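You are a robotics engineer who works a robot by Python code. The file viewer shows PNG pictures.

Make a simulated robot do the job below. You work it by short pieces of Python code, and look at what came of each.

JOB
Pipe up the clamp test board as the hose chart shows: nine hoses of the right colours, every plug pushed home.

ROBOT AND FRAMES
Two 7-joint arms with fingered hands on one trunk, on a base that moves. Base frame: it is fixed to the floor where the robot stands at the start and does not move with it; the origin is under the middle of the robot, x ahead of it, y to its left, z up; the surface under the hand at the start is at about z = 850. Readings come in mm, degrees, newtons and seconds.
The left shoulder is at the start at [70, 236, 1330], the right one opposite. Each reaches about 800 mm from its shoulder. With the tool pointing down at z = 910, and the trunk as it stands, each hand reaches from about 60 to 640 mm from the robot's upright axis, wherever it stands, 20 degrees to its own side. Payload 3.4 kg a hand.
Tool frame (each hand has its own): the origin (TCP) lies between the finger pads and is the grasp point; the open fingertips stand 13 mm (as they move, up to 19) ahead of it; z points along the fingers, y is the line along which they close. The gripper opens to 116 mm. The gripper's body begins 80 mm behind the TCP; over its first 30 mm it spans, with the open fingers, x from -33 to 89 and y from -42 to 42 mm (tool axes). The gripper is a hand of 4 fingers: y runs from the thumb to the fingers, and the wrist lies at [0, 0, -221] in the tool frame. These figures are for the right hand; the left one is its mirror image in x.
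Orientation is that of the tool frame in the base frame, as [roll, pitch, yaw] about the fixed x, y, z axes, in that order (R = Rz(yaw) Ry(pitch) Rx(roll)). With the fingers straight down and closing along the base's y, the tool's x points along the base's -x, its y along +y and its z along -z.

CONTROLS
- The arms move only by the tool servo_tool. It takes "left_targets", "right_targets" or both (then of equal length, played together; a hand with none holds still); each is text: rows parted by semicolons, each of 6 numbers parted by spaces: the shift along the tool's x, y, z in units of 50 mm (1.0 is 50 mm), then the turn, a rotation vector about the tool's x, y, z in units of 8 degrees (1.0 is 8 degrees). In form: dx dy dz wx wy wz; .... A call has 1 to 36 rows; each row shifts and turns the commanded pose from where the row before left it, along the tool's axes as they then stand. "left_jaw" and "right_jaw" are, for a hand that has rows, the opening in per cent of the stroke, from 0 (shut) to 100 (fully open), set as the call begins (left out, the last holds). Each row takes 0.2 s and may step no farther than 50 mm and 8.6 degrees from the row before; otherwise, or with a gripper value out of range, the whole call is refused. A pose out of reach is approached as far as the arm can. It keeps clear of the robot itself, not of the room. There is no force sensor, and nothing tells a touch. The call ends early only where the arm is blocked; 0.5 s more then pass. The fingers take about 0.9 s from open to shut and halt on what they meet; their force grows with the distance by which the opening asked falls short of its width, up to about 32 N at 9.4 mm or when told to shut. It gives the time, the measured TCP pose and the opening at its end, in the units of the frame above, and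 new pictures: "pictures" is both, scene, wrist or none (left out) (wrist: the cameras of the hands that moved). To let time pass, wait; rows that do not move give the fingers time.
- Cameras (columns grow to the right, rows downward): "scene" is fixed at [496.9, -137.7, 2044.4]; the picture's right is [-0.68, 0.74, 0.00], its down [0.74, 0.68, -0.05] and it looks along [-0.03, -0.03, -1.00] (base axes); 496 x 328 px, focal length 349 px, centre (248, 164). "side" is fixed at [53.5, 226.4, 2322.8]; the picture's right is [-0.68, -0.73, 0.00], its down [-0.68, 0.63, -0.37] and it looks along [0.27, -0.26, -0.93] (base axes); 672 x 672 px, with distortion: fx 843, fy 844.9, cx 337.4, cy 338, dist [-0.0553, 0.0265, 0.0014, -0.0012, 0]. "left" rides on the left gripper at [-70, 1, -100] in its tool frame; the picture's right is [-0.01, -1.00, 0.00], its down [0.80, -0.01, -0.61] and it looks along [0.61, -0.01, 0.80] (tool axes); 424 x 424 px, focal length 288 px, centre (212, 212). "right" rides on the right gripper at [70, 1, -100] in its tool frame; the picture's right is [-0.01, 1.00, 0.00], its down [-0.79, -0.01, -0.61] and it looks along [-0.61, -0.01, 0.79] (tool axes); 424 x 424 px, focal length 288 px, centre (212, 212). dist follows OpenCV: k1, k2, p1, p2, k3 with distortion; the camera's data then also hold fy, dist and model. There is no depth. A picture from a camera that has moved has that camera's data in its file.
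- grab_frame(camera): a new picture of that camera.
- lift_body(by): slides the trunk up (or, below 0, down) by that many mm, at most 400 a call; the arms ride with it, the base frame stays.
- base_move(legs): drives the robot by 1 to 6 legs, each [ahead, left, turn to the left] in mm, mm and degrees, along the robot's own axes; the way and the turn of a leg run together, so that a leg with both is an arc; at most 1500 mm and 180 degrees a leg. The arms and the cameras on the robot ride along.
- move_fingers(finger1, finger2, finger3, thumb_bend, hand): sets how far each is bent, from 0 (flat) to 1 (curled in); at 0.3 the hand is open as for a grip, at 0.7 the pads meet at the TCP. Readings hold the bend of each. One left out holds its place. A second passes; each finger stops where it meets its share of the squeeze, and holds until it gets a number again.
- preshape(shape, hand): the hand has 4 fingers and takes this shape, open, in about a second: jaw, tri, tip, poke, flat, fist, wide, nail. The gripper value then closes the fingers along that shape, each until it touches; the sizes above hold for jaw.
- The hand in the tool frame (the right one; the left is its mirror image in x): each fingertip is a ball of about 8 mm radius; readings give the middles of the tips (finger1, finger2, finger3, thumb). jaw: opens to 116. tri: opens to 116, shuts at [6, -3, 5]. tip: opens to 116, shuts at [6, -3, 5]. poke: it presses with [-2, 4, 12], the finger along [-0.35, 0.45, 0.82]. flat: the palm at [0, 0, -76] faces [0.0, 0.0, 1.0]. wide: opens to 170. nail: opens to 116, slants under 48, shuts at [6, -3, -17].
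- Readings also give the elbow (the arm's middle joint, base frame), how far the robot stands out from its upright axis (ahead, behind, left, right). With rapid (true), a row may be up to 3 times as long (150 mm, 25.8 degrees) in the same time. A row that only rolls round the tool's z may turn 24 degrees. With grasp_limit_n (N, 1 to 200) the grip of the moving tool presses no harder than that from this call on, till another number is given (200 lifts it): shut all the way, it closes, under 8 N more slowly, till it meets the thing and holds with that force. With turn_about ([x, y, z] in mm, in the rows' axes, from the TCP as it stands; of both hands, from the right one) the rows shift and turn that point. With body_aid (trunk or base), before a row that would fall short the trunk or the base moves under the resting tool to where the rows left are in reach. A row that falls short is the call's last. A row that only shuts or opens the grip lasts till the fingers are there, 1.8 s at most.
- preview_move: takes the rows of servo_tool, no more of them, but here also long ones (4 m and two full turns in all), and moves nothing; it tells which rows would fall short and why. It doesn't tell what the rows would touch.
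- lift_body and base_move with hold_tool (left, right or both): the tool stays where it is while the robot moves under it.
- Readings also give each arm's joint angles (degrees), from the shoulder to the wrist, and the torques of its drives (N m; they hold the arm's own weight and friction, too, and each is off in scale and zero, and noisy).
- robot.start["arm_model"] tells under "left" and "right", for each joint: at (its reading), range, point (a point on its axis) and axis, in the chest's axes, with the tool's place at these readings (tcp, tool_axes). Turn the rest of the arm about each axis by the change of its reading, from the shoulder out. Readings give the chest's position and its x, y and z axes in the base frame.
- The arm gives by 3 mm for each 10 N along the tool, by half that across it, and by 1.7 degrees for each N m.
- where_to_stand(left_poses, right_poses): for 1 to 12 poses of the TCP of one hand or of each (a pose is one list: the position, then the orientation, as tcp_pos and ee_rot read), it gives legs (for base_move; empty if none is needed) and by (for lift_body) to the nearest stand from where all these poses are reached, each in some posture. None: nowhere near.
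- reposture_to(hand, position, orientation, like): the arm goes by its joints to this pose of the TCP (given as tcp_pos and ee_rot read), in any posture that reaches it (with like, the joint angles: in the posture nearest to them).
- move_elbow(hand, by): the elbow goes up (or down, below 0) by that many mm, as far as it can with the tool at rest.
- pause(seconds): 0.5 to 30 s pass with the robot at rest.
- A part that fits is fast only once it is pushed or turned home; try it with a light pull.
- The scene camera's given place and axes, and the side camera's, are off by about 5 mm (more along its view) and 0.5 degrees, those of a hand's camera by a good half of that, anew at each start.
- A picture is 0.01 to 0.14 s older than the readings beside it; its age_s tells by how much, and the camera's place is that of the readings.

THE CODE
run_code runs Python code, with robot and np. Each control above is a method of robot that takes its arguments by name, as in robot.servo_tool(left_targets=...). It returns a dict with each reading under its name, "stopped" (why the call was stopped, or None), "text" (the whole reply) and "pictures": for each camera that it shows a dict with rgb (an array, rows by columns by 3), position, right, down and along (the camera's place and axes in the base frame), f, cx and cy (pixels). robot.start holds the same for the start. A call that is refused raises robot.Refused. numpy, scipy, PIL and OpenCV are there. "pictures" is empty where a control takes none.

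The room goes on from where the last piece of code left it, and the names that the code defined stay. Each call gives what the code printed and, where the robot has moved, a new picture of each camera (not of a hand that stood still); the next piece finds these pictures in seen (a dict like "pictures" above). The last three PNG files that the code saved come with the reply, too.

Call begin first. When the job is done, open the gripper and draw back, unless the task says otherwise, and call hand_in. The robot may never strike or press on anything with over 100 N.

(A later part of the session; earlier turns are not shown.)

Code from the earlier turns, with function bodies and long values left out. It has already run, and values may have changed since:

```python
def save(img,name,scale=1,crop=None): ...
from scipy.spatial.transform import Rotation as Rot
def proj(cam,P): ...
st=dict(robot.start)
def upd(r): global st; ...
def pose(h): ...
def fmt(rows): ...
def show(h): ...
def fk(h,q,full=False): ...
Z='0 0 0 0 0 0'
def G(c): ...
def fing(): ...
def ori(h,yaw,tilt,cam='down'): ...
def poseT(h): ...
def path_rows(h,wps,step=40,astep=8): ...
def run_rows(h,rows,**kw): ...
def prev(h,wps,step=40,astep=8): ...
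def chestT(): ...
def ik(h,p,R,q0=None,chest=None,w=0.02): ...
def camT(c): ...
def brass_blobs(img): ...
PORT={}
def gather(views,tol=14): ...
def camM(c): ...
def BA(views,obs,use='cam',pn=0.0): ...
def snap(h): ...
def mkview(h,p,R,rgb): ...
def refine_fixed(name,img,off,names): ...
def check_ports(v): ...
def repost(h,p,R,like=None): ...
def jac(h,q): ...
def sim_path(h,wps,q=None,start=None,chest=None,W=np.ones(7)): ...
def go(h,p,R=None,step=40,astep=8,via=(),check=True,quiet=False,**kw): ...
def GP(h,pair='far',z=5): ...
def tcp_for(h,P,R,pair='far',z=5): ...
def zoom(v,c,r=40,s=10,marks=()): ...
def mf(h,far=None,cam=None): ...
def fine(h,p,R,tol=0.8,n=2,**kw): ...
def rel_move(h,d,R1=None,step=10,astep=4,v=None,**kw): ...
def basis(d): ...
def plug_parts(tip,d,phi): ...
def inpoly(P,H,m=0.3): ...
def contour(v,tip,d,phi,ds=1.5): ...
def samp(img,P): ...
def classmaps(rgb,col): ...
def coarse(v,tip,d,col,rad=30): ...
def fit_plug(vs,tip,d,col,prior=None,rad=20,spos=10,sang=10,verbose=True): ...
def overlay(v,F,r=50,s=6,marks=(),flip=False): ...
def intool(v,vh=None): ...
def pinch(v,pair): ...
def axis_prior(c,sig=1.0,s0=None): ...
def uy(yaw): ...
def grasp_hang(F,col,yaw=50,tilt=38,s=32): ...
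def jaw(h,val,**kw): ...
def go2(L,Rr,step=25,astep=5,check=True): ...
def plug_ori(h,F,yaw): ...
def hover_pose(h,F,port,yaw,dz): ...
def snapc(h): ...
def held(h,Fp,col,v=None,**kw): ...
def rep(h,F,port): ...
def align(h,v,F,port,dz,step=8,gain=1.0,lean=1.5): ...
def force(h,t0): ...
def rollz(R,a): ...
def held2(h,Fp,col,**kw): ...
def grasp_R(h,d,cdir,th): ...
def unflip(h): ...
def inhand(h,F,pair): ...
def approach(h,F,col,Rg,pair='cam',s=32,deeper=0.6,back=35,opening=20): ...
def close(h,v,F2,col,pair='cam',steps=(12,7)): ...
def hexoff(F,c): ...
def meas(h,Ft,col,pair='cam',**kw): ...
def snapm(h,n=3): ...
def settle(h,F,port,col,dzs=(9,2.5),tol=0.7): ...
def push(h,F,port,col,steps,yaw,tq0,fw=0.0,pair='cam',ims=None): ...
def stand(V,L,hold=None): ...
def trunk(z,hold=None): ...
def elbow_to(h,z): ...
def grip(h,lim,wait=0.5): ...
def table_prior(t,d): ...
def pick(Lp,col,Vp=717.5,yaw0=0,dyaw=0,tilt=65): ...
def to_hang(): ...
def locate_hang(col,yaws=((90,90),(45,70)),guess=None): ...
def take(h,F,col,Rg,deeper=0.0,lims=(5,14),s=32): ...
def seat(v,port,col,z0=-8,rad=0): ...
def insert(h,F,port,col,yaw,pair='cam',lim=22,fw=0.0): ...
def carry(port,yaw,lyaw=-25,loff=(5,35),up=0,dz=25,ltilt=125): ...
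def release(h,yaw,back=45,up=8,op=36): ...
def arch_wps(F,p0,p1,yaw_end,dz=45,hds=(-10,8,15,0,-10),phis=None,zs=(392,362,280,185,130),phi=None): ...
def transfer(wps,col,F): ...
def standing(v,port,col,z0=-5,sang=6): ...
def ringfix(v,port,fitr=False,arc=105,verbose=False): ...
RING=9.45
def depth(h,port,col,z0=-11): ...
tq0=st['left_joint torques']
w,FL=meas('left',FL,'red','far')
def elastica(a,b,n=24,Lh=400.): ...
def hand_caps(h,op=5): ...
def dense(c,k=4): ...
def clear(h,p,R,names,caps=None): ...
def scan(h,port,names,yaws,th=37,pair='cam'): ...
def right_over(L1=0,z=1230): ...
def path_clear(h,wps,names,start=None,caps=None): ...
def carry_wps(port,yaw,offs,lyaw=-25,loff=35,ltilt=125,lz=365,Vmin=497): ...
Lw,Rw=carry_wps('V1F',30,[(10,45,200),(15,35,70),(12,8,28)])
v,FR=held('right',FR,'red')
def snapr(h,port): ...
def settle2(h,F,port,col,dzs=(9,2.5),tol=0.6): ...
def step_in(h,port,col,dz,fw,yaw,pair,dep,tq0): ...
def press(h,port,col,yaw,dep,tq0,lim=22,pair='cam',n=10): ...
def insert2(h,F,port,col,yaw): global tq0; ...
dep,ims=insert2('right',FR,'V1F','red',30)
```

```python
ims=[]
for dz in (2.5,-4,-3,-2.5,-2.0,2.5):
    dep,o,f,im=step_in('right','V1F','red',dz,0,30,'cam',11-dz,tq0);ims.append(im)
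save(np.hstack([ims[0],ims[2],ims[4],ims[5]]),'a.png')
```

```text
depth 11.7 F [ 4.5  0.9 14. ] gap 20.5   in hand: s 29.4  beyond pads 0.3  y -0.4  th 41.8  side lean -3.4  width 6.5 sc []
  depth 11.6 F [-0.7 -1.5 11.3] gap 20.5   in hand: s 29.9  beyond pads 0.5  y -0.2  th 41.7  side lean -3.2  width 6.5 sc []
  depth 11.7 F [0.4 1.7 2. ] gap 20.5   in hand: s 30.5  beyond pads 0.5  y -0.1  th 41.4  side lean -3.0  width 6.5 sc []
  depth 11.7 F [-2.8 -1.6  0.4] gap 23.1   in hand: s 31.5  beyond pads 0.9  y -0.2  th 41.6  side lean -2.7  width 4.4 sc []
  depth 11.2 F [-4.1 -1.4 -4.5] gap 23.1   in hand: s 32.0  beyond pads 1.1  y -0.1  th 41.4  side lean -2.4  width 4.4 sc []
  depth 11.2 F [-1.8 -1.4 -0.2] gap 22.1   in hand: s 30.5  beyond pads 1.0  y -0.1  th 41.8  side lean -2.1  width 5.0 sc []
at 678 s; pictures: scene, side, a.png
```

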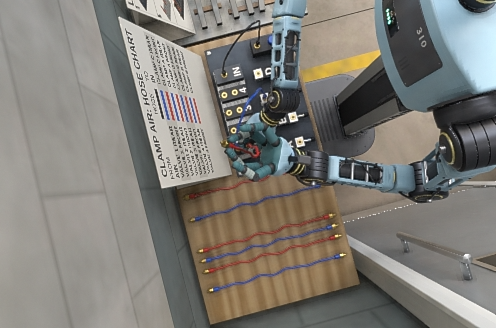

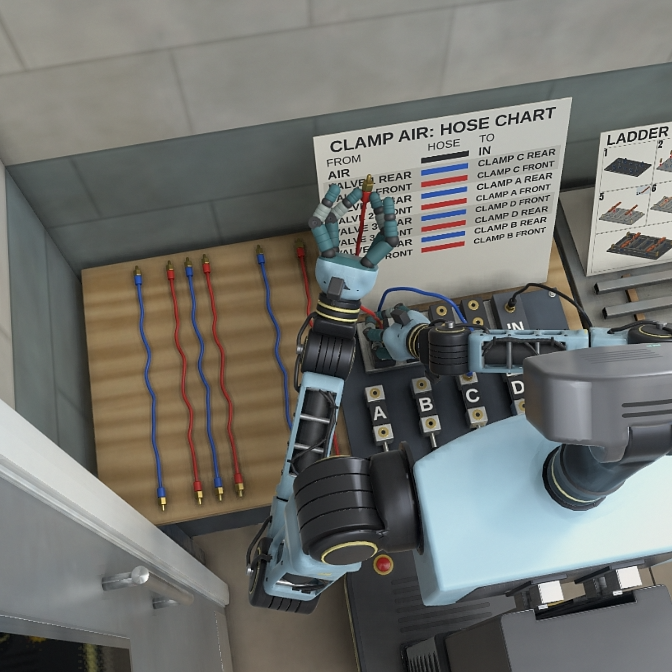

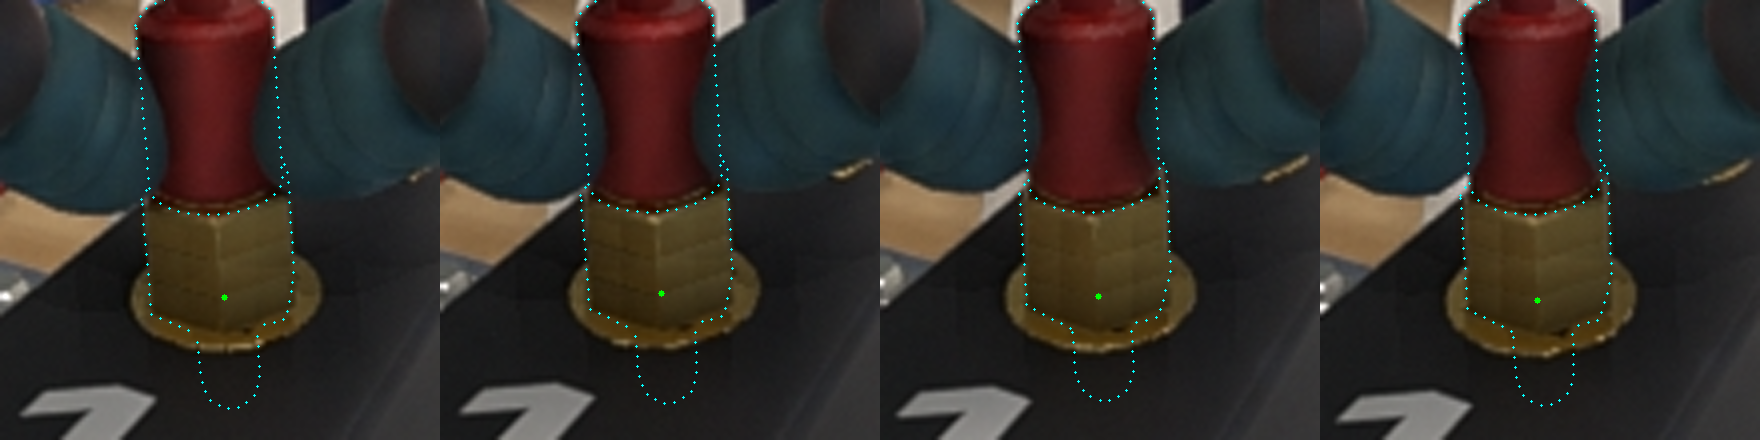

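```python
dep=11.2
for dz in (-2.5,-2,-2,-2):
    dep,o,f,im=step_in('right','V1F','red',dz,0,30,'cam',dep,tq0)
    if dep<9 or f[2]<-10: break
ims=[im]
for dz in (4,4,3,3,2.5):
    dep,o,f,im=step_in('right','V1F','red',dz,0,30,'cam',dep-dz,tq0)
ims.append(im);save(np.hstack(ims),'a.png')
```

```text
depth 11.0 F [-5.4 -2.7 -5. ] gap 22.1   in hand: s 32.6  beyond pads 1.2  y -0.3  th 41.7  side lean -2.1  width 4.9 sc []
  depth 10.2 F [ -5.6  -0.8 -10.8] gap 21.1   in hand: s 33.4  beyond pads 1.4  y 0.0  th 41.9  side lean -2.0  width 5.0 sc []
  depth 10.1 F [-1.9 -2.2  4.6] gap 21.8   in hand: s 32.6  beyond pads 2.0  y -0.5  th 41.6  side lean -2.6  width 5.8 sc []
  depth 10.1 F [ 0.7 -1.2 10.1] gap 21.6   in hand: s 31.1  beyond pads 1.8  y -0.3  th 42.0  side lean -3.1  width 5.8 sc []
  depth 11.6 F [-0.6 -2.8 14.2] gap 21.6   in hand: s 31.2  beyond pads 2.4  y -0.1  th 41.7  side lean -2.7  width 5.9 sc []
  depth 11.5 F [-0.4 -3.2 18. ] gap 21.1   in hand: s 30.7  beyond pads 2.3  y -0.3  th 41.7  side lean -3.2  width 6.4 sc []
  depth 11.5 F [ 1.1 -3.8 19.6] gap 19.9   in hand: s 29.1  beyond pads 2.7  y -0.4  th 41.6  side lean -3.3  width 6.6 sc []
at 685 s; pictures: scene, side, a.png
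```

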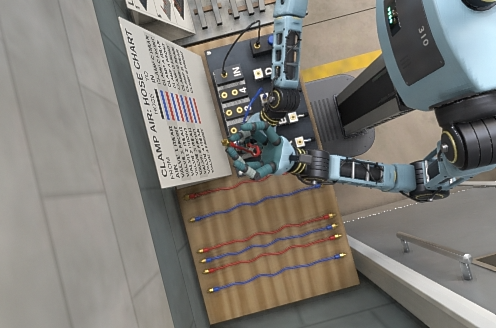

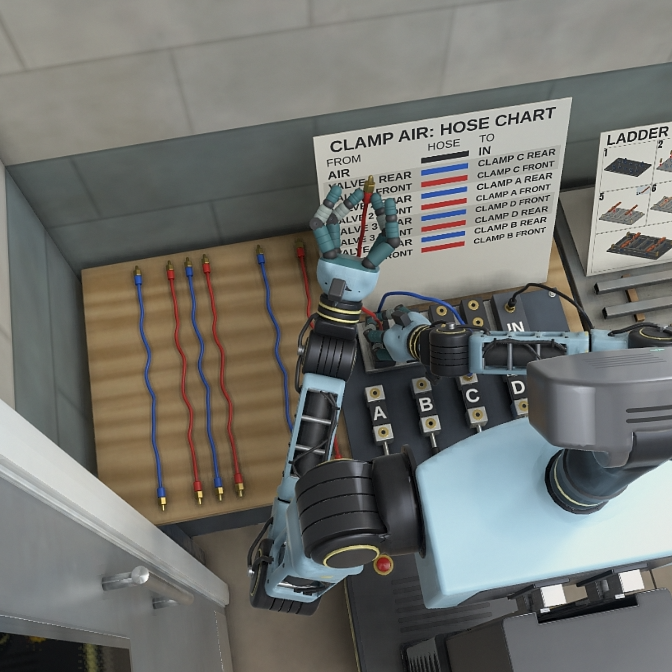

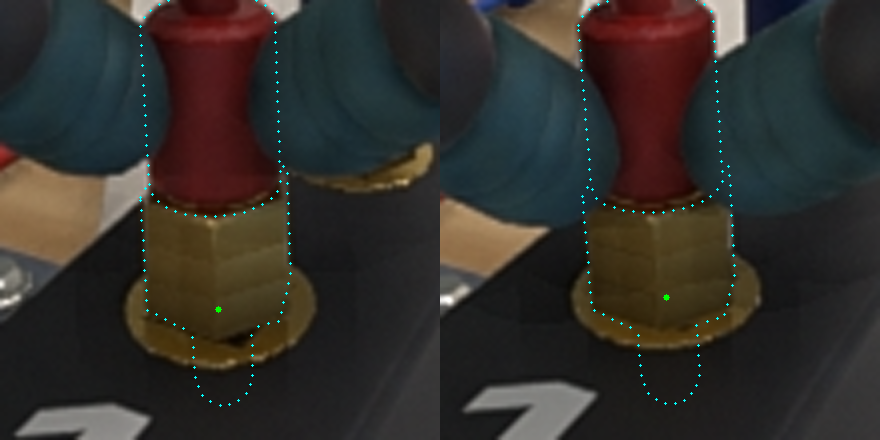

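```python
def release2(h,port,col,yaw,back=45,up=8,op=32,side=0):
    rel_move(h,[0,0,5.5],step=3)
    upd(robot.servo_tool(**{h+'_targets':Z,h+'_jaw':24},grasp_limit_n=200))
    d,w,Fs=depth(h,port,col);print('  released, depth %.1f'%d);im=overlay(w,Fs,55,4,flip=True)
    upd(robot.servo_tool(**{h+'_targets':Z,h+'_jaw':op}))
    p,R=poseT(h);go(h,p-back*uy(yaw)+side*uy(yaw+90)+[0,0,up],None,step=12)
    return im
im=release2('right','V1F','red',30,op=28,back=50)
for pt,c in (('V1F','red'),('V1R','blue')): print(pt,depth('right',pt,c)[0])
show('right');save(np.hstack([im]),'a.png');save(snap('right')['rgb'],'b.png',2)
p,R=poseT('right')
wps=[([395,35,1000],None),([385,40,1170],None),([440,-100,1190],ori('right',35,38)),([470,-300,1170],ori('right',35,35)),([430,-420,1150],ori('right',35,35))]
print(path_clear('right',wps,['V1R','AIR'],caps=hand_caps('right',16)))
```

```text
released, depth 11.2
V1F 11.321828870351624
V1R 9.617792882948834
right T [428.4  28.9 949. ] x [-0.66, -0.36, -0.66] z [0.56, 0.36, -0.75] w 33.8 q [34.4, 17.4, -87.2, 92.5, -0.3, -53.8, -25.6] elb [ 227.9 -336.3 1195.3]
[(19, 12, 1061, 'V1R', 0.17), (15, 11, 1082, 'V1R', 0.24), (71, 3, 1083, 'V1R', 0.33), (57, 0, 1095, 'AIR', 0.65), (88, 0, 1096, 'AIR', 0.08)]
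at 690 s; pictures: scene, right, side, a.png, b.png
```

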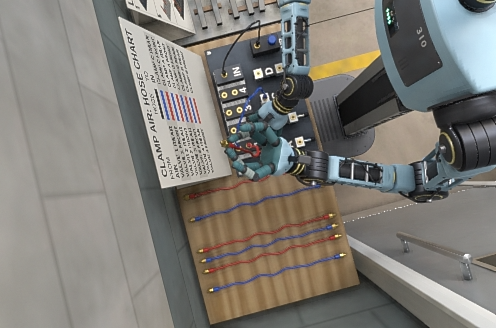

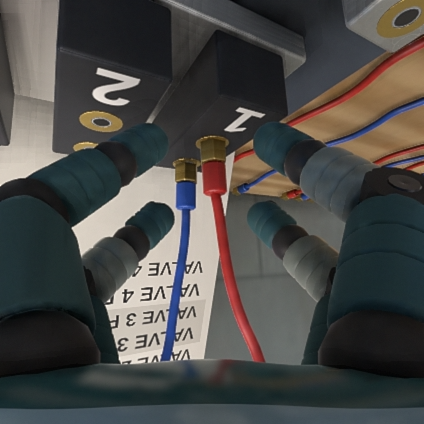

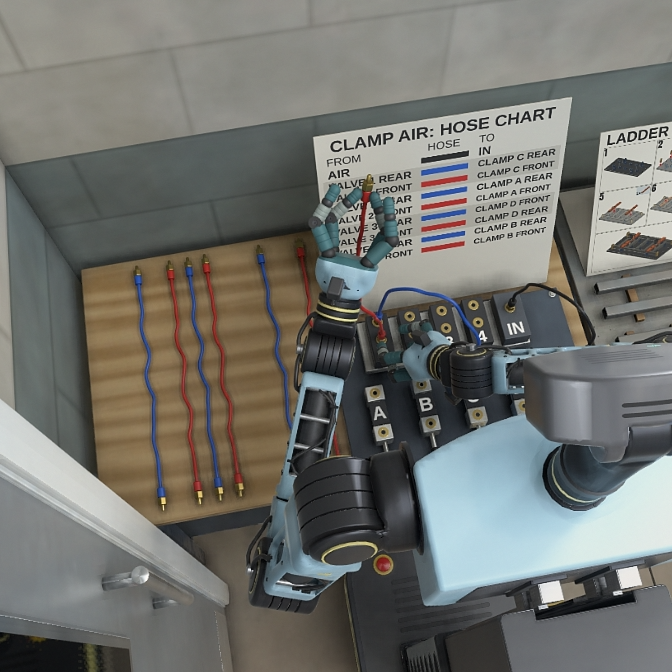

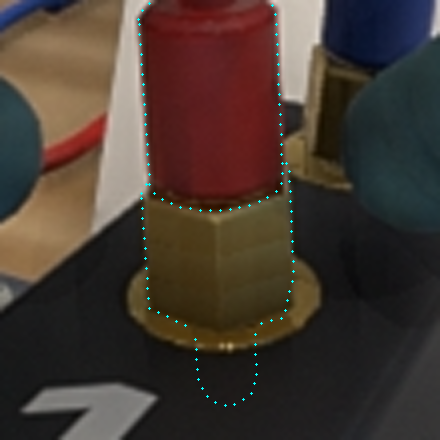

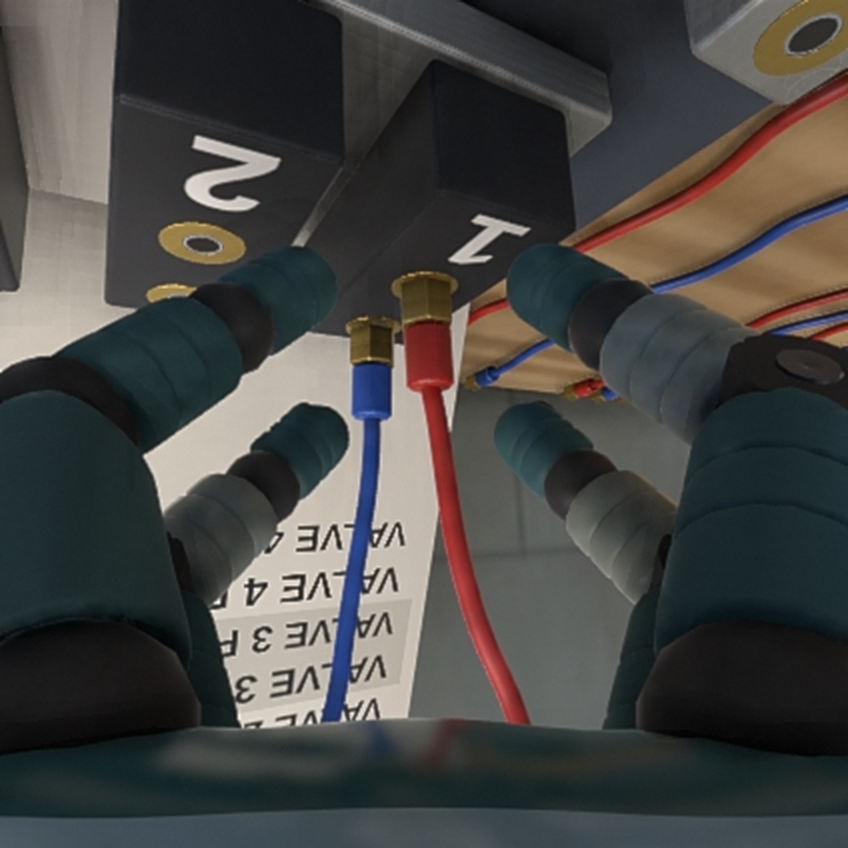

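```python
def depth(h,port,col,z0=-11,v=None):
    v=snap(h) if v is None else v
    w,off=ringfix(v,port)
    if off is None: print('  (no ring)');w=dict(v)
    else:
        u=PORT[port]-v['position'];u/=np.linalg.norm(u);o=np.r_[off,0];o=o-u*(o@u)
        w=dict(v);w['p']=v['p']-o;w['position']=v['position']-o
    Fs,dep=seat(w,port,col,z0);return dep,w,Fs
ims=[]
for pt,c in (('V1F','red'),('V1R','blue')):
    d,w,Fs=depth('right',pt,c);print(pt,d);ims.append(overlay(w,Fs,36,9,[proj(w,PORT[pt]+RING*uy(a)) for a in range(0,360,30)],flip=True))
save(np.hstack(ims),'a.png')
go('right',*wps[-1],via=wps[:-1],step=30);show('right')
```

```text
(no ring)
V1F 11.397495687356582
  (no ring)
V1R 9.629184999635754
right T [ 429.4 -421.6 1148.8] x [-0.67, -0.47, -0.57] z [0.47, 0.33, -0.82] w 33.8 q [33.8, 106.3, -58.2, 120.4, 109.6, -31.0, -120.7] elb [  57.4 -545.4 1470.4]
at 697 s; pictures: scene, right, side, a.png
```

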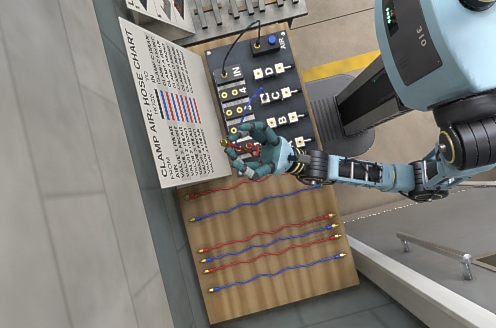

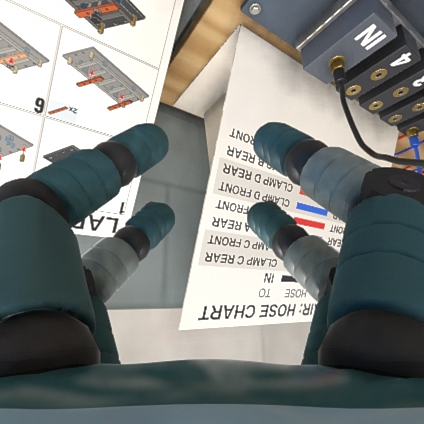

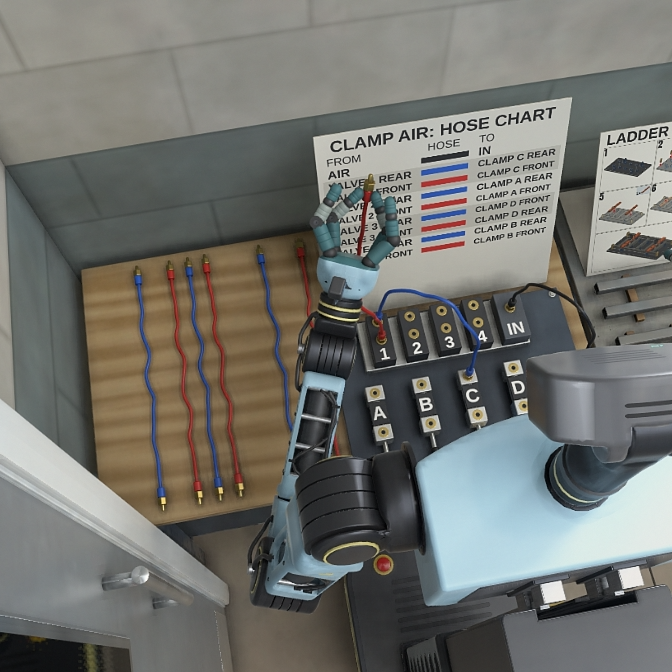

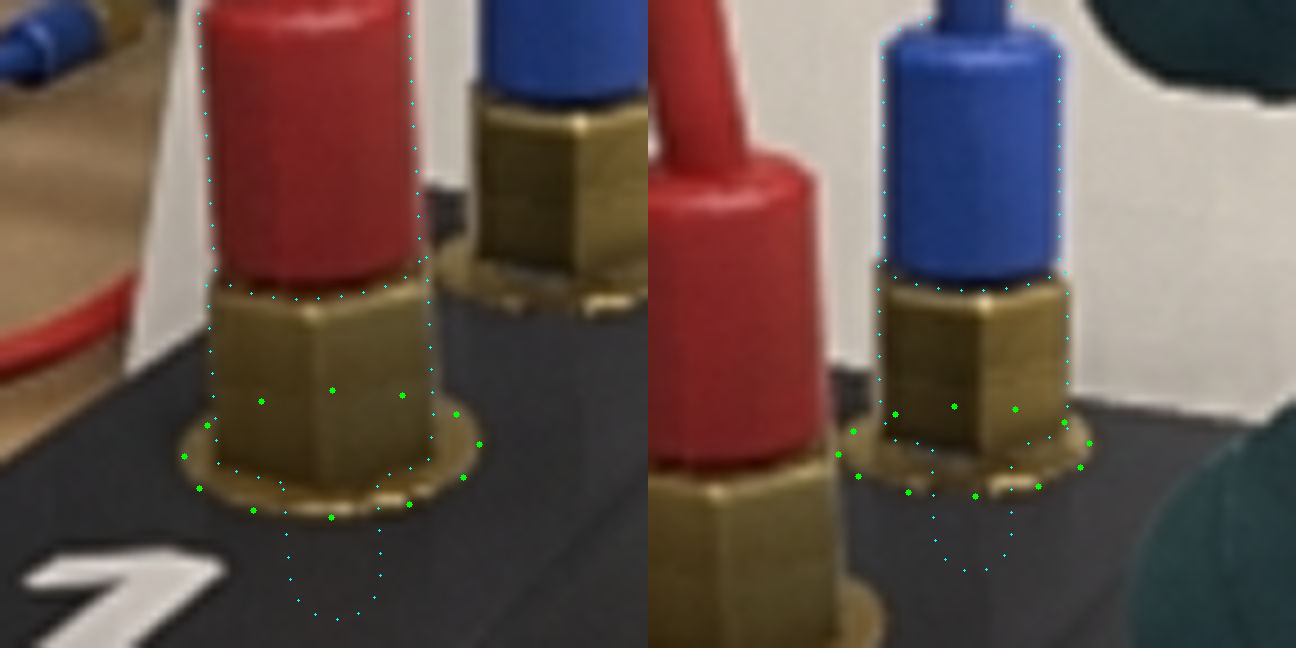

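```python
def press(h,port,col,yaw,dep,tq0,lim=22,pair='cam',n=12):
    upd(robot.servo_tool(**{h+'_targets':Z},grasp_limit_n=lim));ims=[];still=0;prev_=dep;tot=0
    for i in range(n):
        dep,o,f,im=step_in(h,port,col,2.5,0,yaw,pair,dep,tq0);ims.append(im);tot+=2.5
        still=still+1 if (dep>9.5 and dep-prev_<0.3) else 0;prev_=dep
        if (still>=1 and dep>11.2 and f[2]>14) or (still>=2 and f[2]>21) or abs(o)>6 or np.linalg.norm(f)>29: break
    return dep,ims
def at_port(h,port,yaw,th,dep=11,back=0,up=0,s=32):
    R=ori(h,yaw,th);return tcp_for(h,PORT[port]+[0,0,s-dep+up]-back*uy(yaw),R,'cam',4),R
def centre_on(h,port,col,yaw,dep,s=32,lean=0.0,n=4):
    "bring the open camera pair round a plug that stands in its port"
    for i in range(n):
        v=snapr(h,port);Fs,dep=seat(v,port,col,-dep)
        e=PORT[port]+[0,0,s-dep]+lean*uy(yaw)-(v['p']+v['R']@GP(h,'cam',4));print('  centre: fwd %.1f left %.1f up %.1f'%(e@uy(yaw),e@uy(yaw+90),e[2]),'dep %.1f'%dep,v['ring'])
        if abs(e@uy(yaw))<0.7 and abs(e@uy(yaw+90))<0.8 and abs(e[2])<1.5: break
        if i<n-1: rel_move(h,e*0.85,step=4)
    return dep,overlay(v,Fs,55,4,flip=True)
def repress(h,port,col,yaw,th,dep=10.5,opening=21,lean=0.0):
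    global tq0
    go(h,*at_port(h,port,yaw,th,dep,back=4),step=10,**{h+'_jaw':opening},grasp_limit_n=200)
    dep,im=centre_on(h,port,col,yaw,dep,lean=lean);ims=[im];tq0=st[h+'_joint torques']
    for lim in (5,14): grip(h,lim,0)
    dep,o,f,im=step_in(h,port,col,0,0,yaw,'cam',dep,tq0);ims.append(im)
    if abs(o)>4: print('OFF CENTRE');return dep,ims
    dep,i2=press(h,port,col,yaw,dep,tq0);return dep,ims+i2[-1:]
elbow_to('right',1250);show('right')
wps=[([400,-300,1180],ori('right',35,38)),([330,-140,1170],ori('right',35,40)),at_port('right','CR',35,40,back=60,up=60),at_port('right','CR',35,40,back=50,up=5)]
print(path_clear('right',wps,['V1R','AIR'],caps=hand_caps('right',14)));print(prev('right',wps)[:300])
```

```text
right T [ 429.5 -420.9 1148.8] x [-0.67, -0.47, -0.57] z [0.47, 0.33, -0.82] w 33.8 q [146.4, 121.5, -146.6, 120.4, 80.5, -67.6, -116.5] elb [  23.  -522.  1295.4]
[(81, 0, 1091, 'AIR', 1.0), (64, 3, 1092, 'AIR', 0.41), (26, 6, 991, 'V1R', 1.0), (14, 6, 946, 'V1R', 1.0)]
right hand would fall short: row 5, 6, 7, 8, 9 (row 5: joint 4 at its end (1 is at the shoulder); short by 28.0 mm and 0.0 degrees; another posture of the arm reaches the last pose; with body_aid the robot looks for a place from which the rows are in reach)
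right fingertips at the last pose, as now
at 700 s; pictures: scene, side
```

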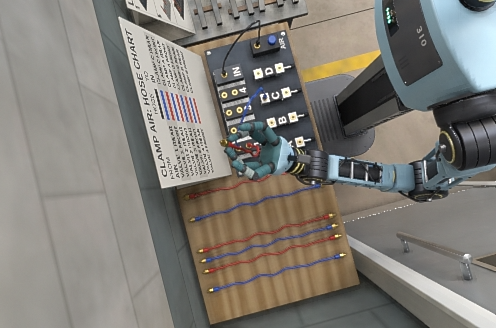

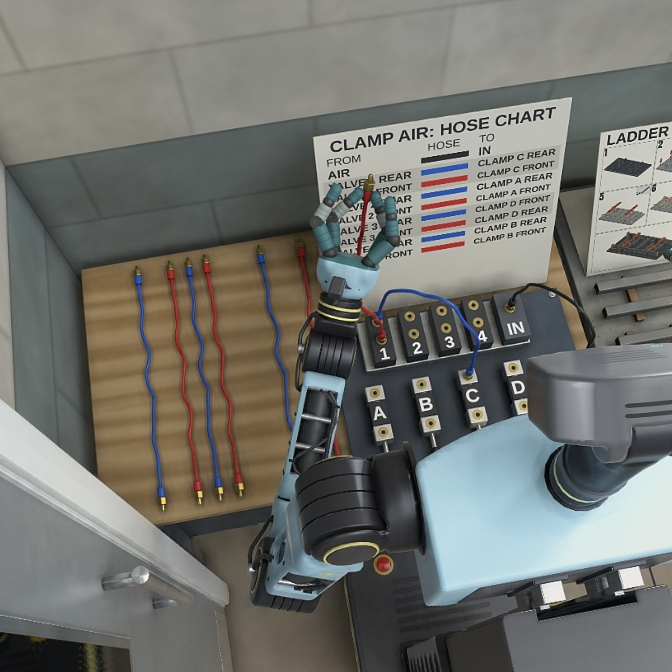

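```python
rel_move('left',[0,0,-12])
go('right',[440,-420,1230],None)
stand(-50,-100,'left');show('left');show('right')
pp,RR=np.array([400,-440,1220.]),ori('right',10,45)
q,e,el=ik('right',pp,RR,q0=[-10,40,10,120,40,-70,-90]);print(q,e,el)
q0=np.array(st['right_joint angles']);c,Rc=chestT()
for t in np.linspace(0,1,7):
    P,Rt,pts,ax=fk('right',q0+(q-q0)*t,True);print(Rc@P+c,Rc@pts[3]+c)
```

```text
stand [ -49.4  -99.7 1414.2]
left T [ 497.    86.2 1328.3] x [0.52, -0.24, -0.82] z [0.74, -0.35, 0.57] w 58.7 q [-1.7, 25.5, -10.6, 110.2, 11.7, 23.7, 105.9] elb [  39.8  249.1 1162.8]
right T [ 379.9 -473.5 1229.5] x [-0.67, -0.47, -0.57] z [0.47, 0.33, -0.82] w 33.8 q [135.3, 108.6, -128.0, 121.5, 93.1, -68.5, -109.7] elb [ -17.  -602.7 1351.7]
[-12.2  39.2  24.7 136.6  49.2 -81.9 -84.6] 0.0036391669660323566 [  -3.6 -517.9 1208.9]
[ 377.5 -473.  1231.3] [ -20.8 -602.  1354.8]
[ 391.9 -475.5 1255.2] [   9.7 -610.7 1406.3]
[ 417.  -418.  1267.1] [  62.7 -606.7 1417.3]
[ 430.1 -341.7 1270.5] [ 107.2 -593.2 1383.6]
[ 433.1 -299.5 1276. ] [ 117.1 -573.  1319.5]
[ 433.2 -330.8 1267. ] [  78.9 -548.  1251.3]
[ 400. -440. 1220.] [  -3.6 -517.9 1208.9]
at 704 s; pictures: scene, right, left, side
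```

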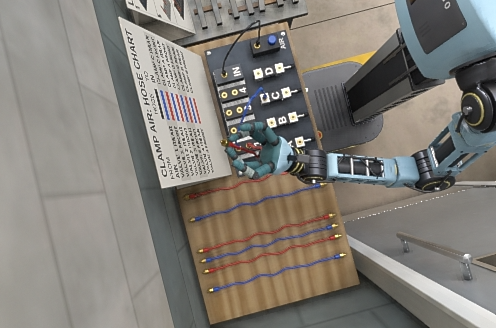

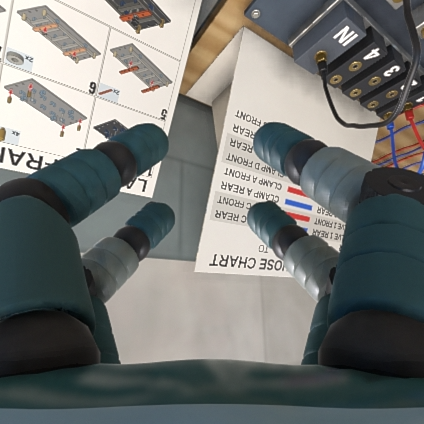

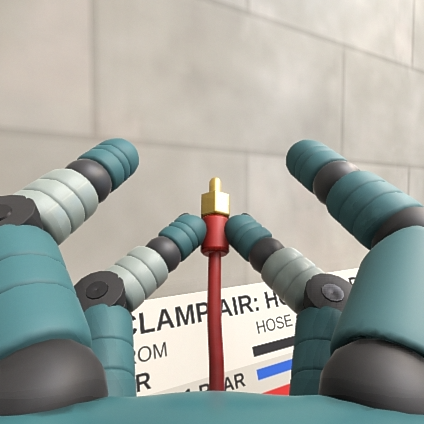

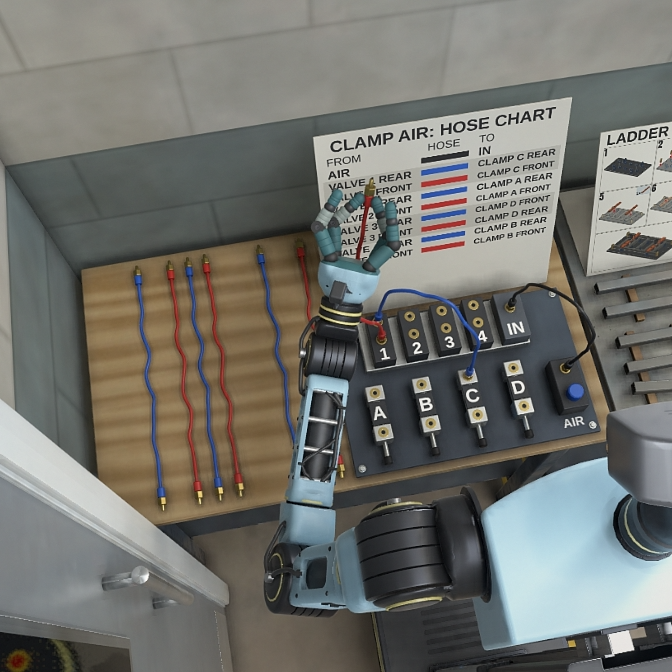

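```python
repost('right',pp,RR,q)
PARK=(pp,RR)
wps=[([400,-280,1200],ori('right',20,40)),([350,-130,1170],ori('right',30,35)),at_port('right','CR',35,40,back=60,up=60),at_port('right','CR',35,40,back=50,up=5)]
print(path_clear('right',wps,['V1R','AIR'],caps=hand_caps('right',14)))
go('right',*wps[-1],via=wps[:-1],step=30,right_jaw=24);show('right')
d,w,Fs=depth('right','CR','blue');print(d);save(overlay(w,Fs,50,6,flip=True),'a.png')
```

```text
right T [ 400.2 -440.3 1219.8] x [-0.7, -0.13, -0.71] z [0.7, 0.12, -0.71] w 33.8 q [-17.2, 45.8, 26.2, 137.4, 51.9, -76.7, -80.1] elb [ -16.5 -542.4 1234.8]
[(86, 0, 1092, 'AIR', 1.0), (73, 3, 1092, 'AIR', 0.38), (26, 6, 991, 'V1R', 1.0), (14, 6, 946, 'V1R', 1.0)]
right T [ 342.7 -112.5  938.3] x [-0.63, -0.43, -0.65] z [0.53, 0.37, -0.76] w 27.0 q [8.2, 29.2, -60.8, 105.3, -0.1, -48.0, -55.7] elb [  67.3 -447.5 1169.8]
10.826142789036453
at 714 s; pictures: scene, right, side, a.png
```

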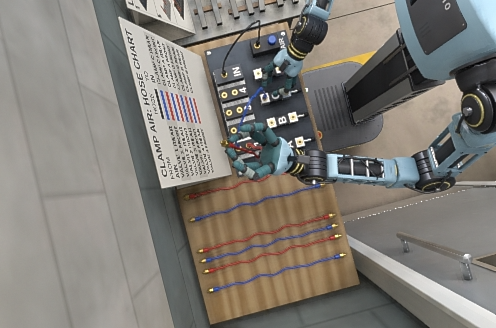

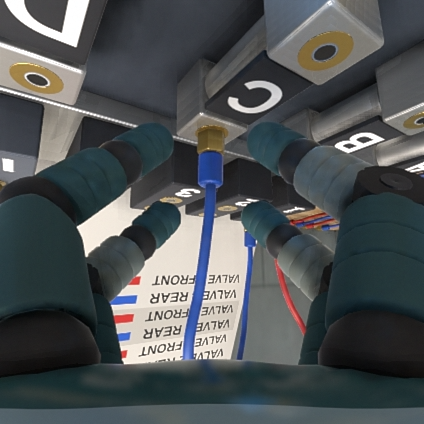

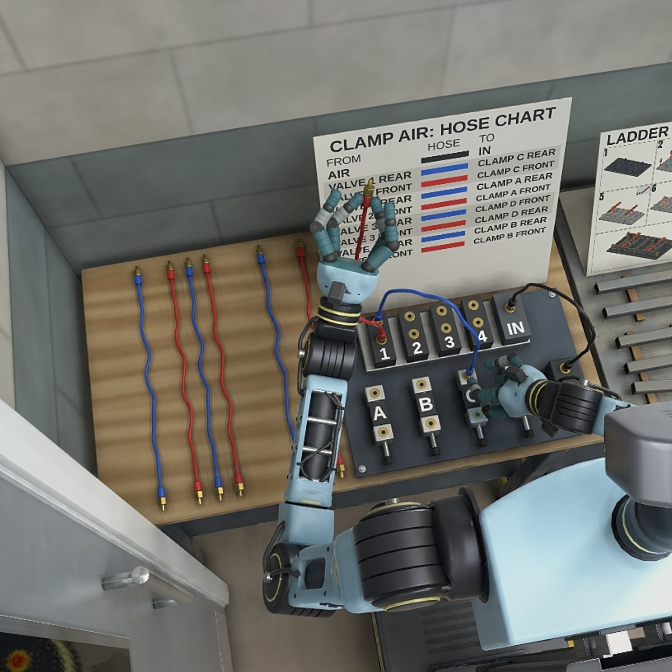

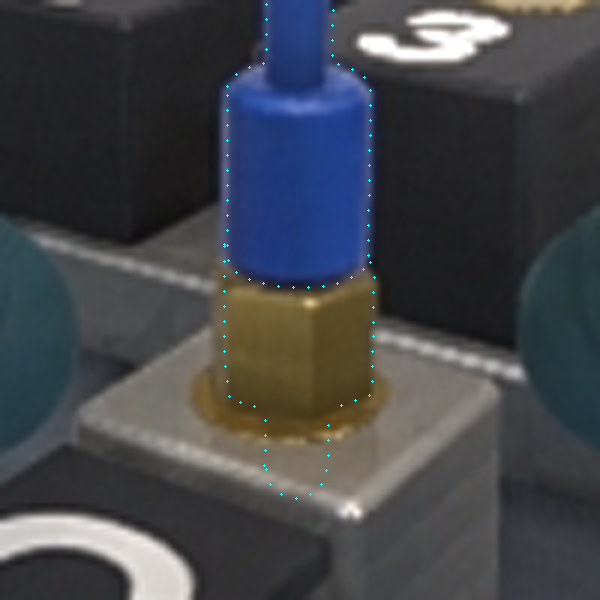

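```python
dep,ims=repress('right','CR','blue',35,40,10.8)
ims.append(release2('right','CR','blue',35,back=50,up=2))
d,w,Fs=depth('right','CR','blue');print(d)
save(np.hstack(ims),'a.png');save(overlay(w,Fs,50,6,flip=True),'b.png')
```

```text
centre: fwd 5.3 left -0.1 up 1.2 dep 10.7 [0.3 0.5]
  centre: fwd -1.0 left -0.0 up -0.1 dep 10.8 [-0.8  0. ]
  centre: fwd 0.5 left -0.7 up -0.1 dep 10.9 [-0.8  0.6]
  grip 5 [0.67, 0.71, 0.71, 0.66] [[19.2, 12.7, 3.5], [-18.8, 5.5, 4.7], [-18.9, -7.0, 3.8], [19.3, -14.0, 3.9]]
  grip 14 [0.67, 0.72, 0.71, 0.66] [[19.5, 12.4, 4.4], [-18.6, 3.9, 4.5], [-19.2, -6.1, 3.9], [19.0, -12.3, 4.0]]
  depth 11.0 F [-2.6 -2.2  0.3] gap 24.7   in hand: s 31.8  beyond pads 1.8  y -0.8  th 39.7  side lean -0.9  width 7.0 sc []
  depth 11.1 F [ 1.1 -1.4  1.2] gap 23.6   in hand: s 32.3  beyond pads 2.7  y -0.9  th 39.8  side lean -0.9  width 7.5 sc []
  depth 11.7 F [ 1.9 -2.4  6.1] gap 23.6   in hand: s 31.3  beyond pads 1.5  y -1.2  th 40.1  side lean -1.4  width 7.6 sc []
  depth 11.9 F [ 2.6 -1.7  8. ] gap 22.4   in hand: s 30.7  beyond pads 0.0  y -1.6  th 40.3  side lean -2.0  width 7.7 sc []
  depth 11.5 F [ 4.7 -0.5 11.4] gap 22.4   in hand: s 30.7  beyond pads 1.0  y -1.4  th 39.9  side lean -1.4  width 7.7 sc []
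  depth 12.0 F [ 6.9 -1.1 16.9] gap 21.9   in hand: s 29.8  beyond pads 0.3  y -1.4  th 40.5  side lean -0.9  width 7.7 sc []
  depth 11.6 F [ 7.7 -0.7 16.1] gap 21.9   in hand: s 28.6  beyond pads 1.0  y -1.4  th 40.3  side lean -1.0  width 7.8 sc []
  released, depth 11.2
11.556687843048735
at 730 s; pictures: scene, right, side, a.png, b.png
```

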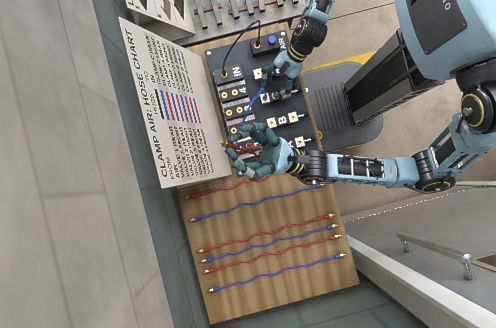

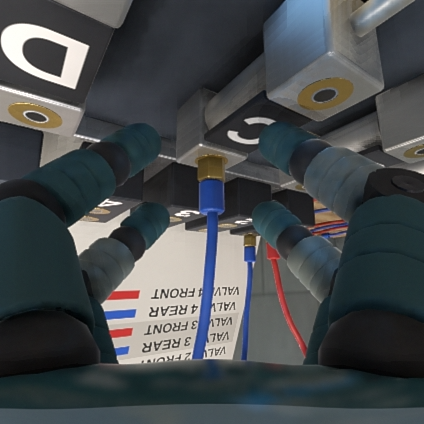

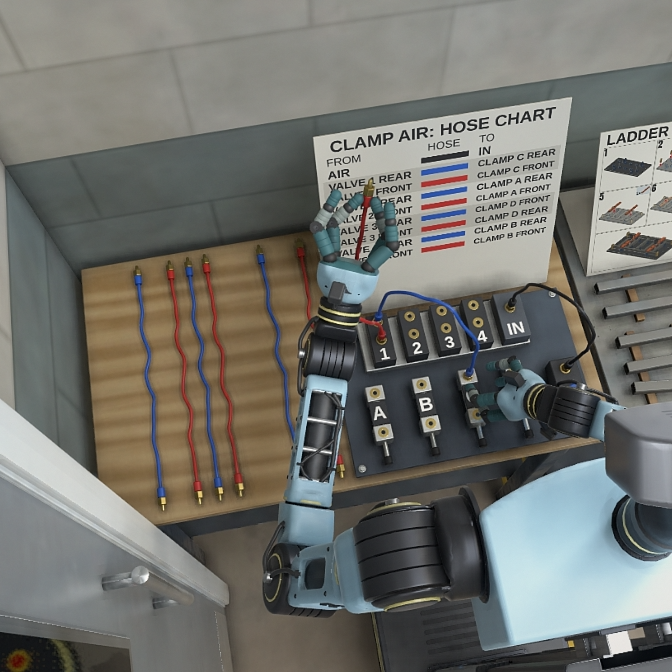

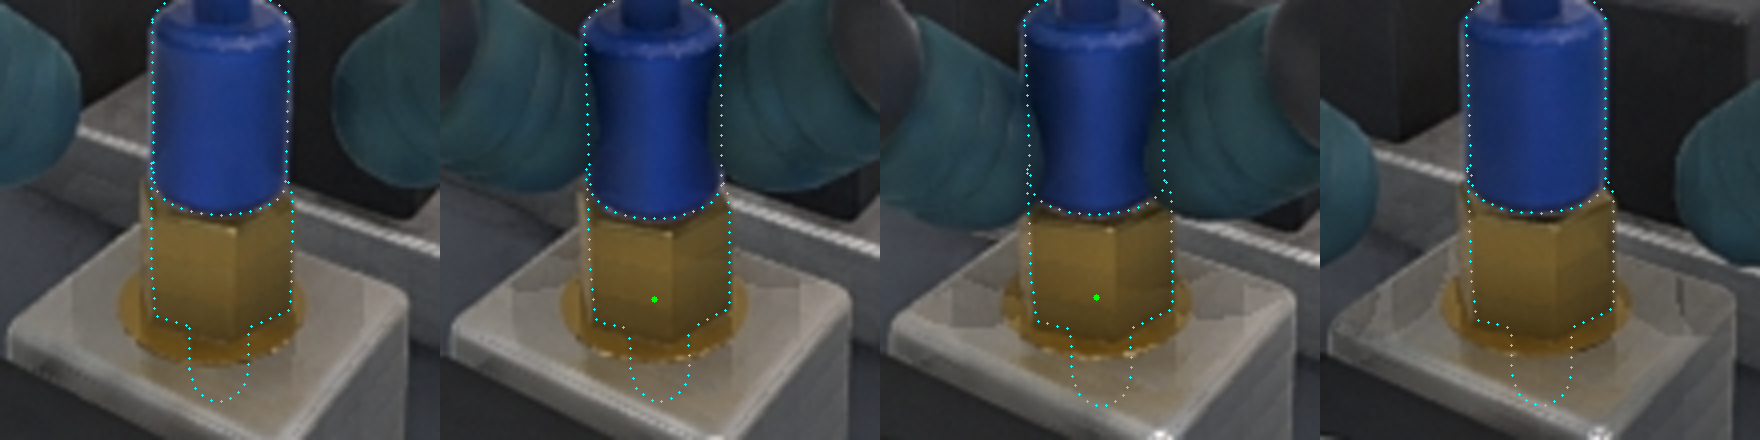

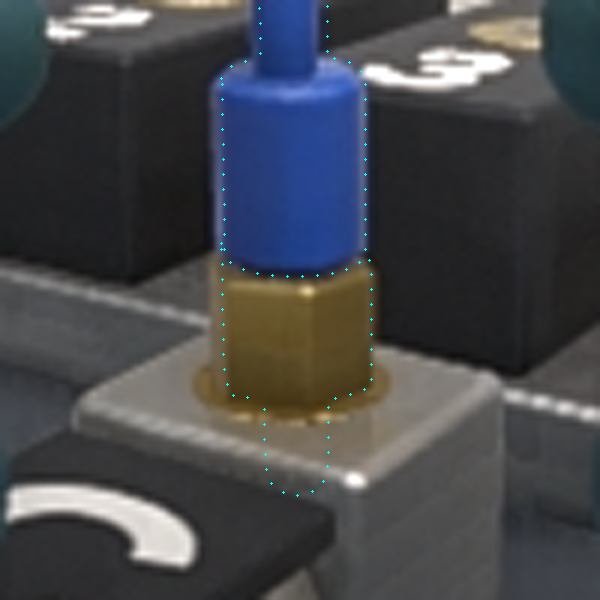

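```python
go('right',*PARK,via=[at_port('right','CR',35,40,back=60,up=60),([350,-130,1170],ori('right',30,35)),([400,-280,1200],ori('right',20,40))],step=35);show('right')
w,FL=meas('left',FL,'red','far');print(st['left_fingertips'])
def try_path(h,wps):
    o=sim_path(h,wps);Q=np.array([x[0] for x in o]);E=np.array([x[1] for x in o])
    print('   qmin',Q.min(0).round(),'qmax',Q.max(0).round(),'err %.1f'%max(x[2] for x in o),'elbow L %.0f z %.0f..%.0f'%(E[:,1].max(),E[:,2].min(),E[:,2].max()),'end',Q[-1].round());print('   ',prev(h,wps).split('\n')[0][:200])
for hds,ye in (((-8,12,22,8,-5),-12),((-8,-5,-5,-15,-25),-30),((-8,5,10,-5,-20),-30),((-10,-10,-13,-25,-35),-35)):
    wps=arch_wps(FL,'V1F','CF',ye,hds=hds,phis=(-95,-98,-103,-120,-139));print(hds);try_path('left',wps);print('   ',path_clear('left',wps,['V1R','AIR']))
```

```text
right T [ 399.6 -437.5 1219.4] x [-0.7, -0.13, -0.71] z [0.7, 0.12, -0.71] w 37.6 q [-19.9, 48.8, 27.0, 137.8, 52.9, -74.1, -77.8] elb [ -18.4 -548.2 1245.4]
  in hand: s 31.5  beyond pads 2.7  y -1.7  th 23.9  side lean -0.2  width 58.7 sc [0.73]
     hex -5
[[-18.8, 37.2, 4.0], [19.0, 10.9, 4.4], [18.9, -13.2, 4.9], [-19.4, -36.5, 5.0]]
(-8, 12, 22, 8, -5)
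   qmin [  -5.    5. -105.   93.  -35.  -81.    2.] qmax [ 53.  41. -11. 133.  25.  61. 102.] err 0.0 elbow L 293 z 1142..1267 end [  51.   25. -105.  114.   20.  -79.    2.]
    every row is in reach
    [(88, 18, 1083, 'V1R', 1.0), (89, 18, 1083, 'V1R', 0.1), (112, 18, 1081, 'V1R', 0.08), (97, 6, 1092, 'AIR', 1.0), (92, 9, 1038, 'V1R', 0.56), (64, 9, 966, 'V1R', 1.0)]
(-8, -5, -5, -15, -25)
   qmin [  -1.  -23. -147.   93.  -59.  -35.   70.] qmax [130.  50. -11. 134.  20.  61. 117.] err 96.1 elbow L 326 z 1144..1563 end [ 111.  -23. -147.  119.   20.  -35.   70.]
    every row is in reach
    [(88, 18, 1083, 'V1R', 1.0), (89, 18, 1083, 'V1R', 0.1), (104, 18, 1083, 'V1R', 0.09), (81, 11, 1064, 'V1R', 0.83), (81, 11, 1064, 'V1R', 0.11), (63, 9, 971, 'V1R', 1.0)]
(-8, 5, 10, -5, -20)
   qmin [  -1.    5. -142.   93.  -37.  -51.   24.] qmax [101.  48. -11. 134.  34.  61. 102.] err 0.0 elbow L 320 z 1144..1445 end [  90.    7. -142.  117.   29.  -51.   24.]
    every row is in reach
    [(88, 18, 1083, 'V1R', 1.0), (89, 18, 1083, 'V1R', 0.1), (108, 18, 1083, 'V1R', 0.09), (88, 11, 1064, 'V1R', 0.83), (88, 11, 1061, 'V1R', 0.11), (63, 9, 971, 'V1R', 1.0)]
(-10, -10, -13, -25, -35)
   qmin [  -1.    6. -107.   92. -157.   25.   80.] qmax [ 62.  48. -12. 132.  10.  65. 158.] err 0.0 elbow L 319 z 1145..1315 end [  54.   33. -107.  117. -157.   65.  158.]
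    every row is in reach
    [(89, 18, 1083, 'V1R', 1.0), (89, 18, 1083, 'V1R', 0.1), (101, 18, 1083, 'V1R', 0.09), (75, 11, 1064, 'V1R', 0.92), (74, 11, 1064, 'V1R', 0.11), (62, 9, 975, 'V1R', 1.0)]
at 735 s; pictures: scene, right, side
```

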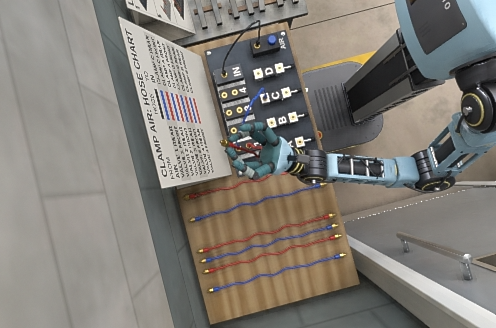

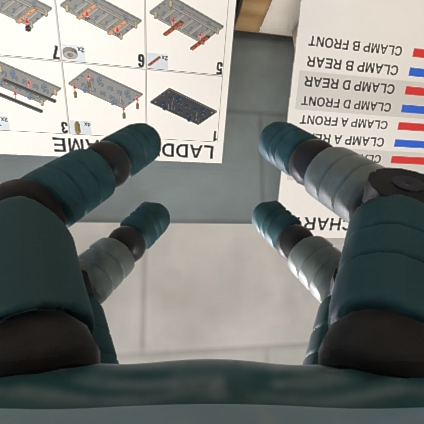

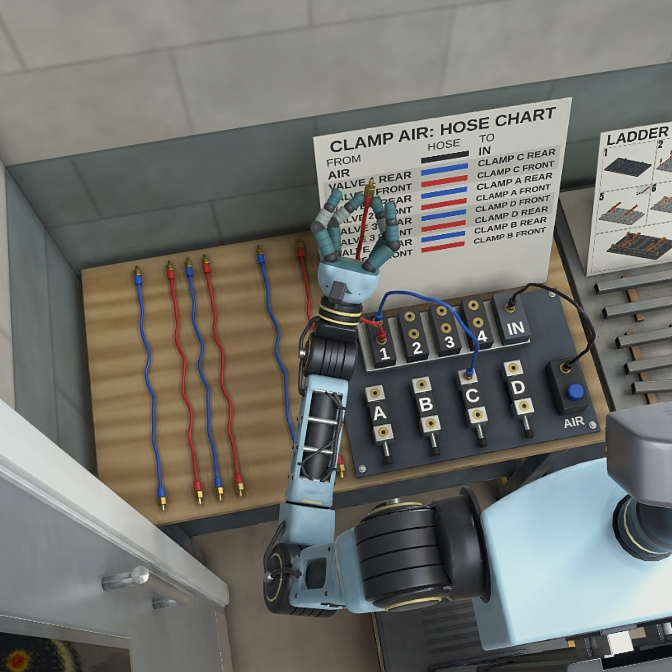

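```python
def transfer(wps,col,F):
    ims=[]
    for p,R in wps:
        go('left',p,R,step=18,astep=6,quiet=True)
        w,F=meas('left',F,col,'far',sang=5,rad=10);t=st['left_fingertips'];print('     gap %.1f'%(t[1][1]-t[2][1]),st['left_joint angles']);ims.append(overlay(intool(w),F,55,3))
        if F['sc'][0]<0.35: print('LOST?');break
    show('left');return F,ims
wps=arch_wps(FL,'V1F','CF',-30,hds=(-8,12,22,4,-24),phis=(-95,-95,-98,-116,-137));try_path('left',wps)
FL,ims=transfer(wps,'red',FL);save(np.hstack(ims),'a.png')
```

```text
qmin [  -3.    5. -115.   93.  -35.  -65.   -9.] qmax [ 69.  41. -11. 132.  37.  61. 102.] err 0.0 elbow L 293 z 1142..1324 end [  62.   28. -115.  117.   24.  -65.   -9.]
    every row is in reach
  in hand: s 31.8  beyond pads 3.1  y -2.1  th 26.7  side lean -0.9  width 58.7 sc [0.84]
     hex -7
     gap 24.3 [2.3, 6.1, -15.8, 94.1, 0.2, 60.3, 81.1]
  in hand: s 32.0  beyond pads 3.6  y -1.6  th 25.4  side lean -0.2  width 58.7 sc [0.71]
     hex 8
     gap 24.3 [-2.9, 8.3, -22.1, 105.0, -21.6, 37.0, 59.6]
  in hand: s 31.9  beyond pads 2.9  y -1.2  th 25.0  side lean 0.9  width 58.8 sc [0.77]
     hex 3
     gap 24.3 [16.8, 30.6, -56.4, 121.0, -28.5, -23.5, 58.2]
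  in hand: s 32.0  beyond pads 2.8  y -0.5  th 28.5  side lean 2.4  width 58.8 sc [0.77]
     hex -10
     gap 22.2 [54.3, 37.3, -88.0, 127.5, 21.3, -52.9, 25.0]
  in hand: s 32.3  beyond pads 3.2  y -0.3  th 26.1  side lean 2.6  width 58.8 sc [0.88]
     hex -10
     gap 22.2 [66.6, 38.9, -102.7, 133.0, 36.7, -63.9, -6.4]
  in hand: s 31.4  beyond pads 1.7  y -0.2  th 25.9  side lean 2.5  width 58.8 sc [0.99]
     hex -2
     gap 22.2 [60.3, 29.6, -113.6, 117.4, 22.4, -65.8, -10.0]
left T [278.8 -80.4 966.2] x [0.79, -0.46, 0.4] z [0.35, -0.2, -0.91] w 58.8 q [60.3, 29.6, -113.6, 117.4, 22.4, -65.8, -10.0] elb [ 232.1  245.2 1282.2]
at 748 s; pictures: scene, left, side, a.png
```

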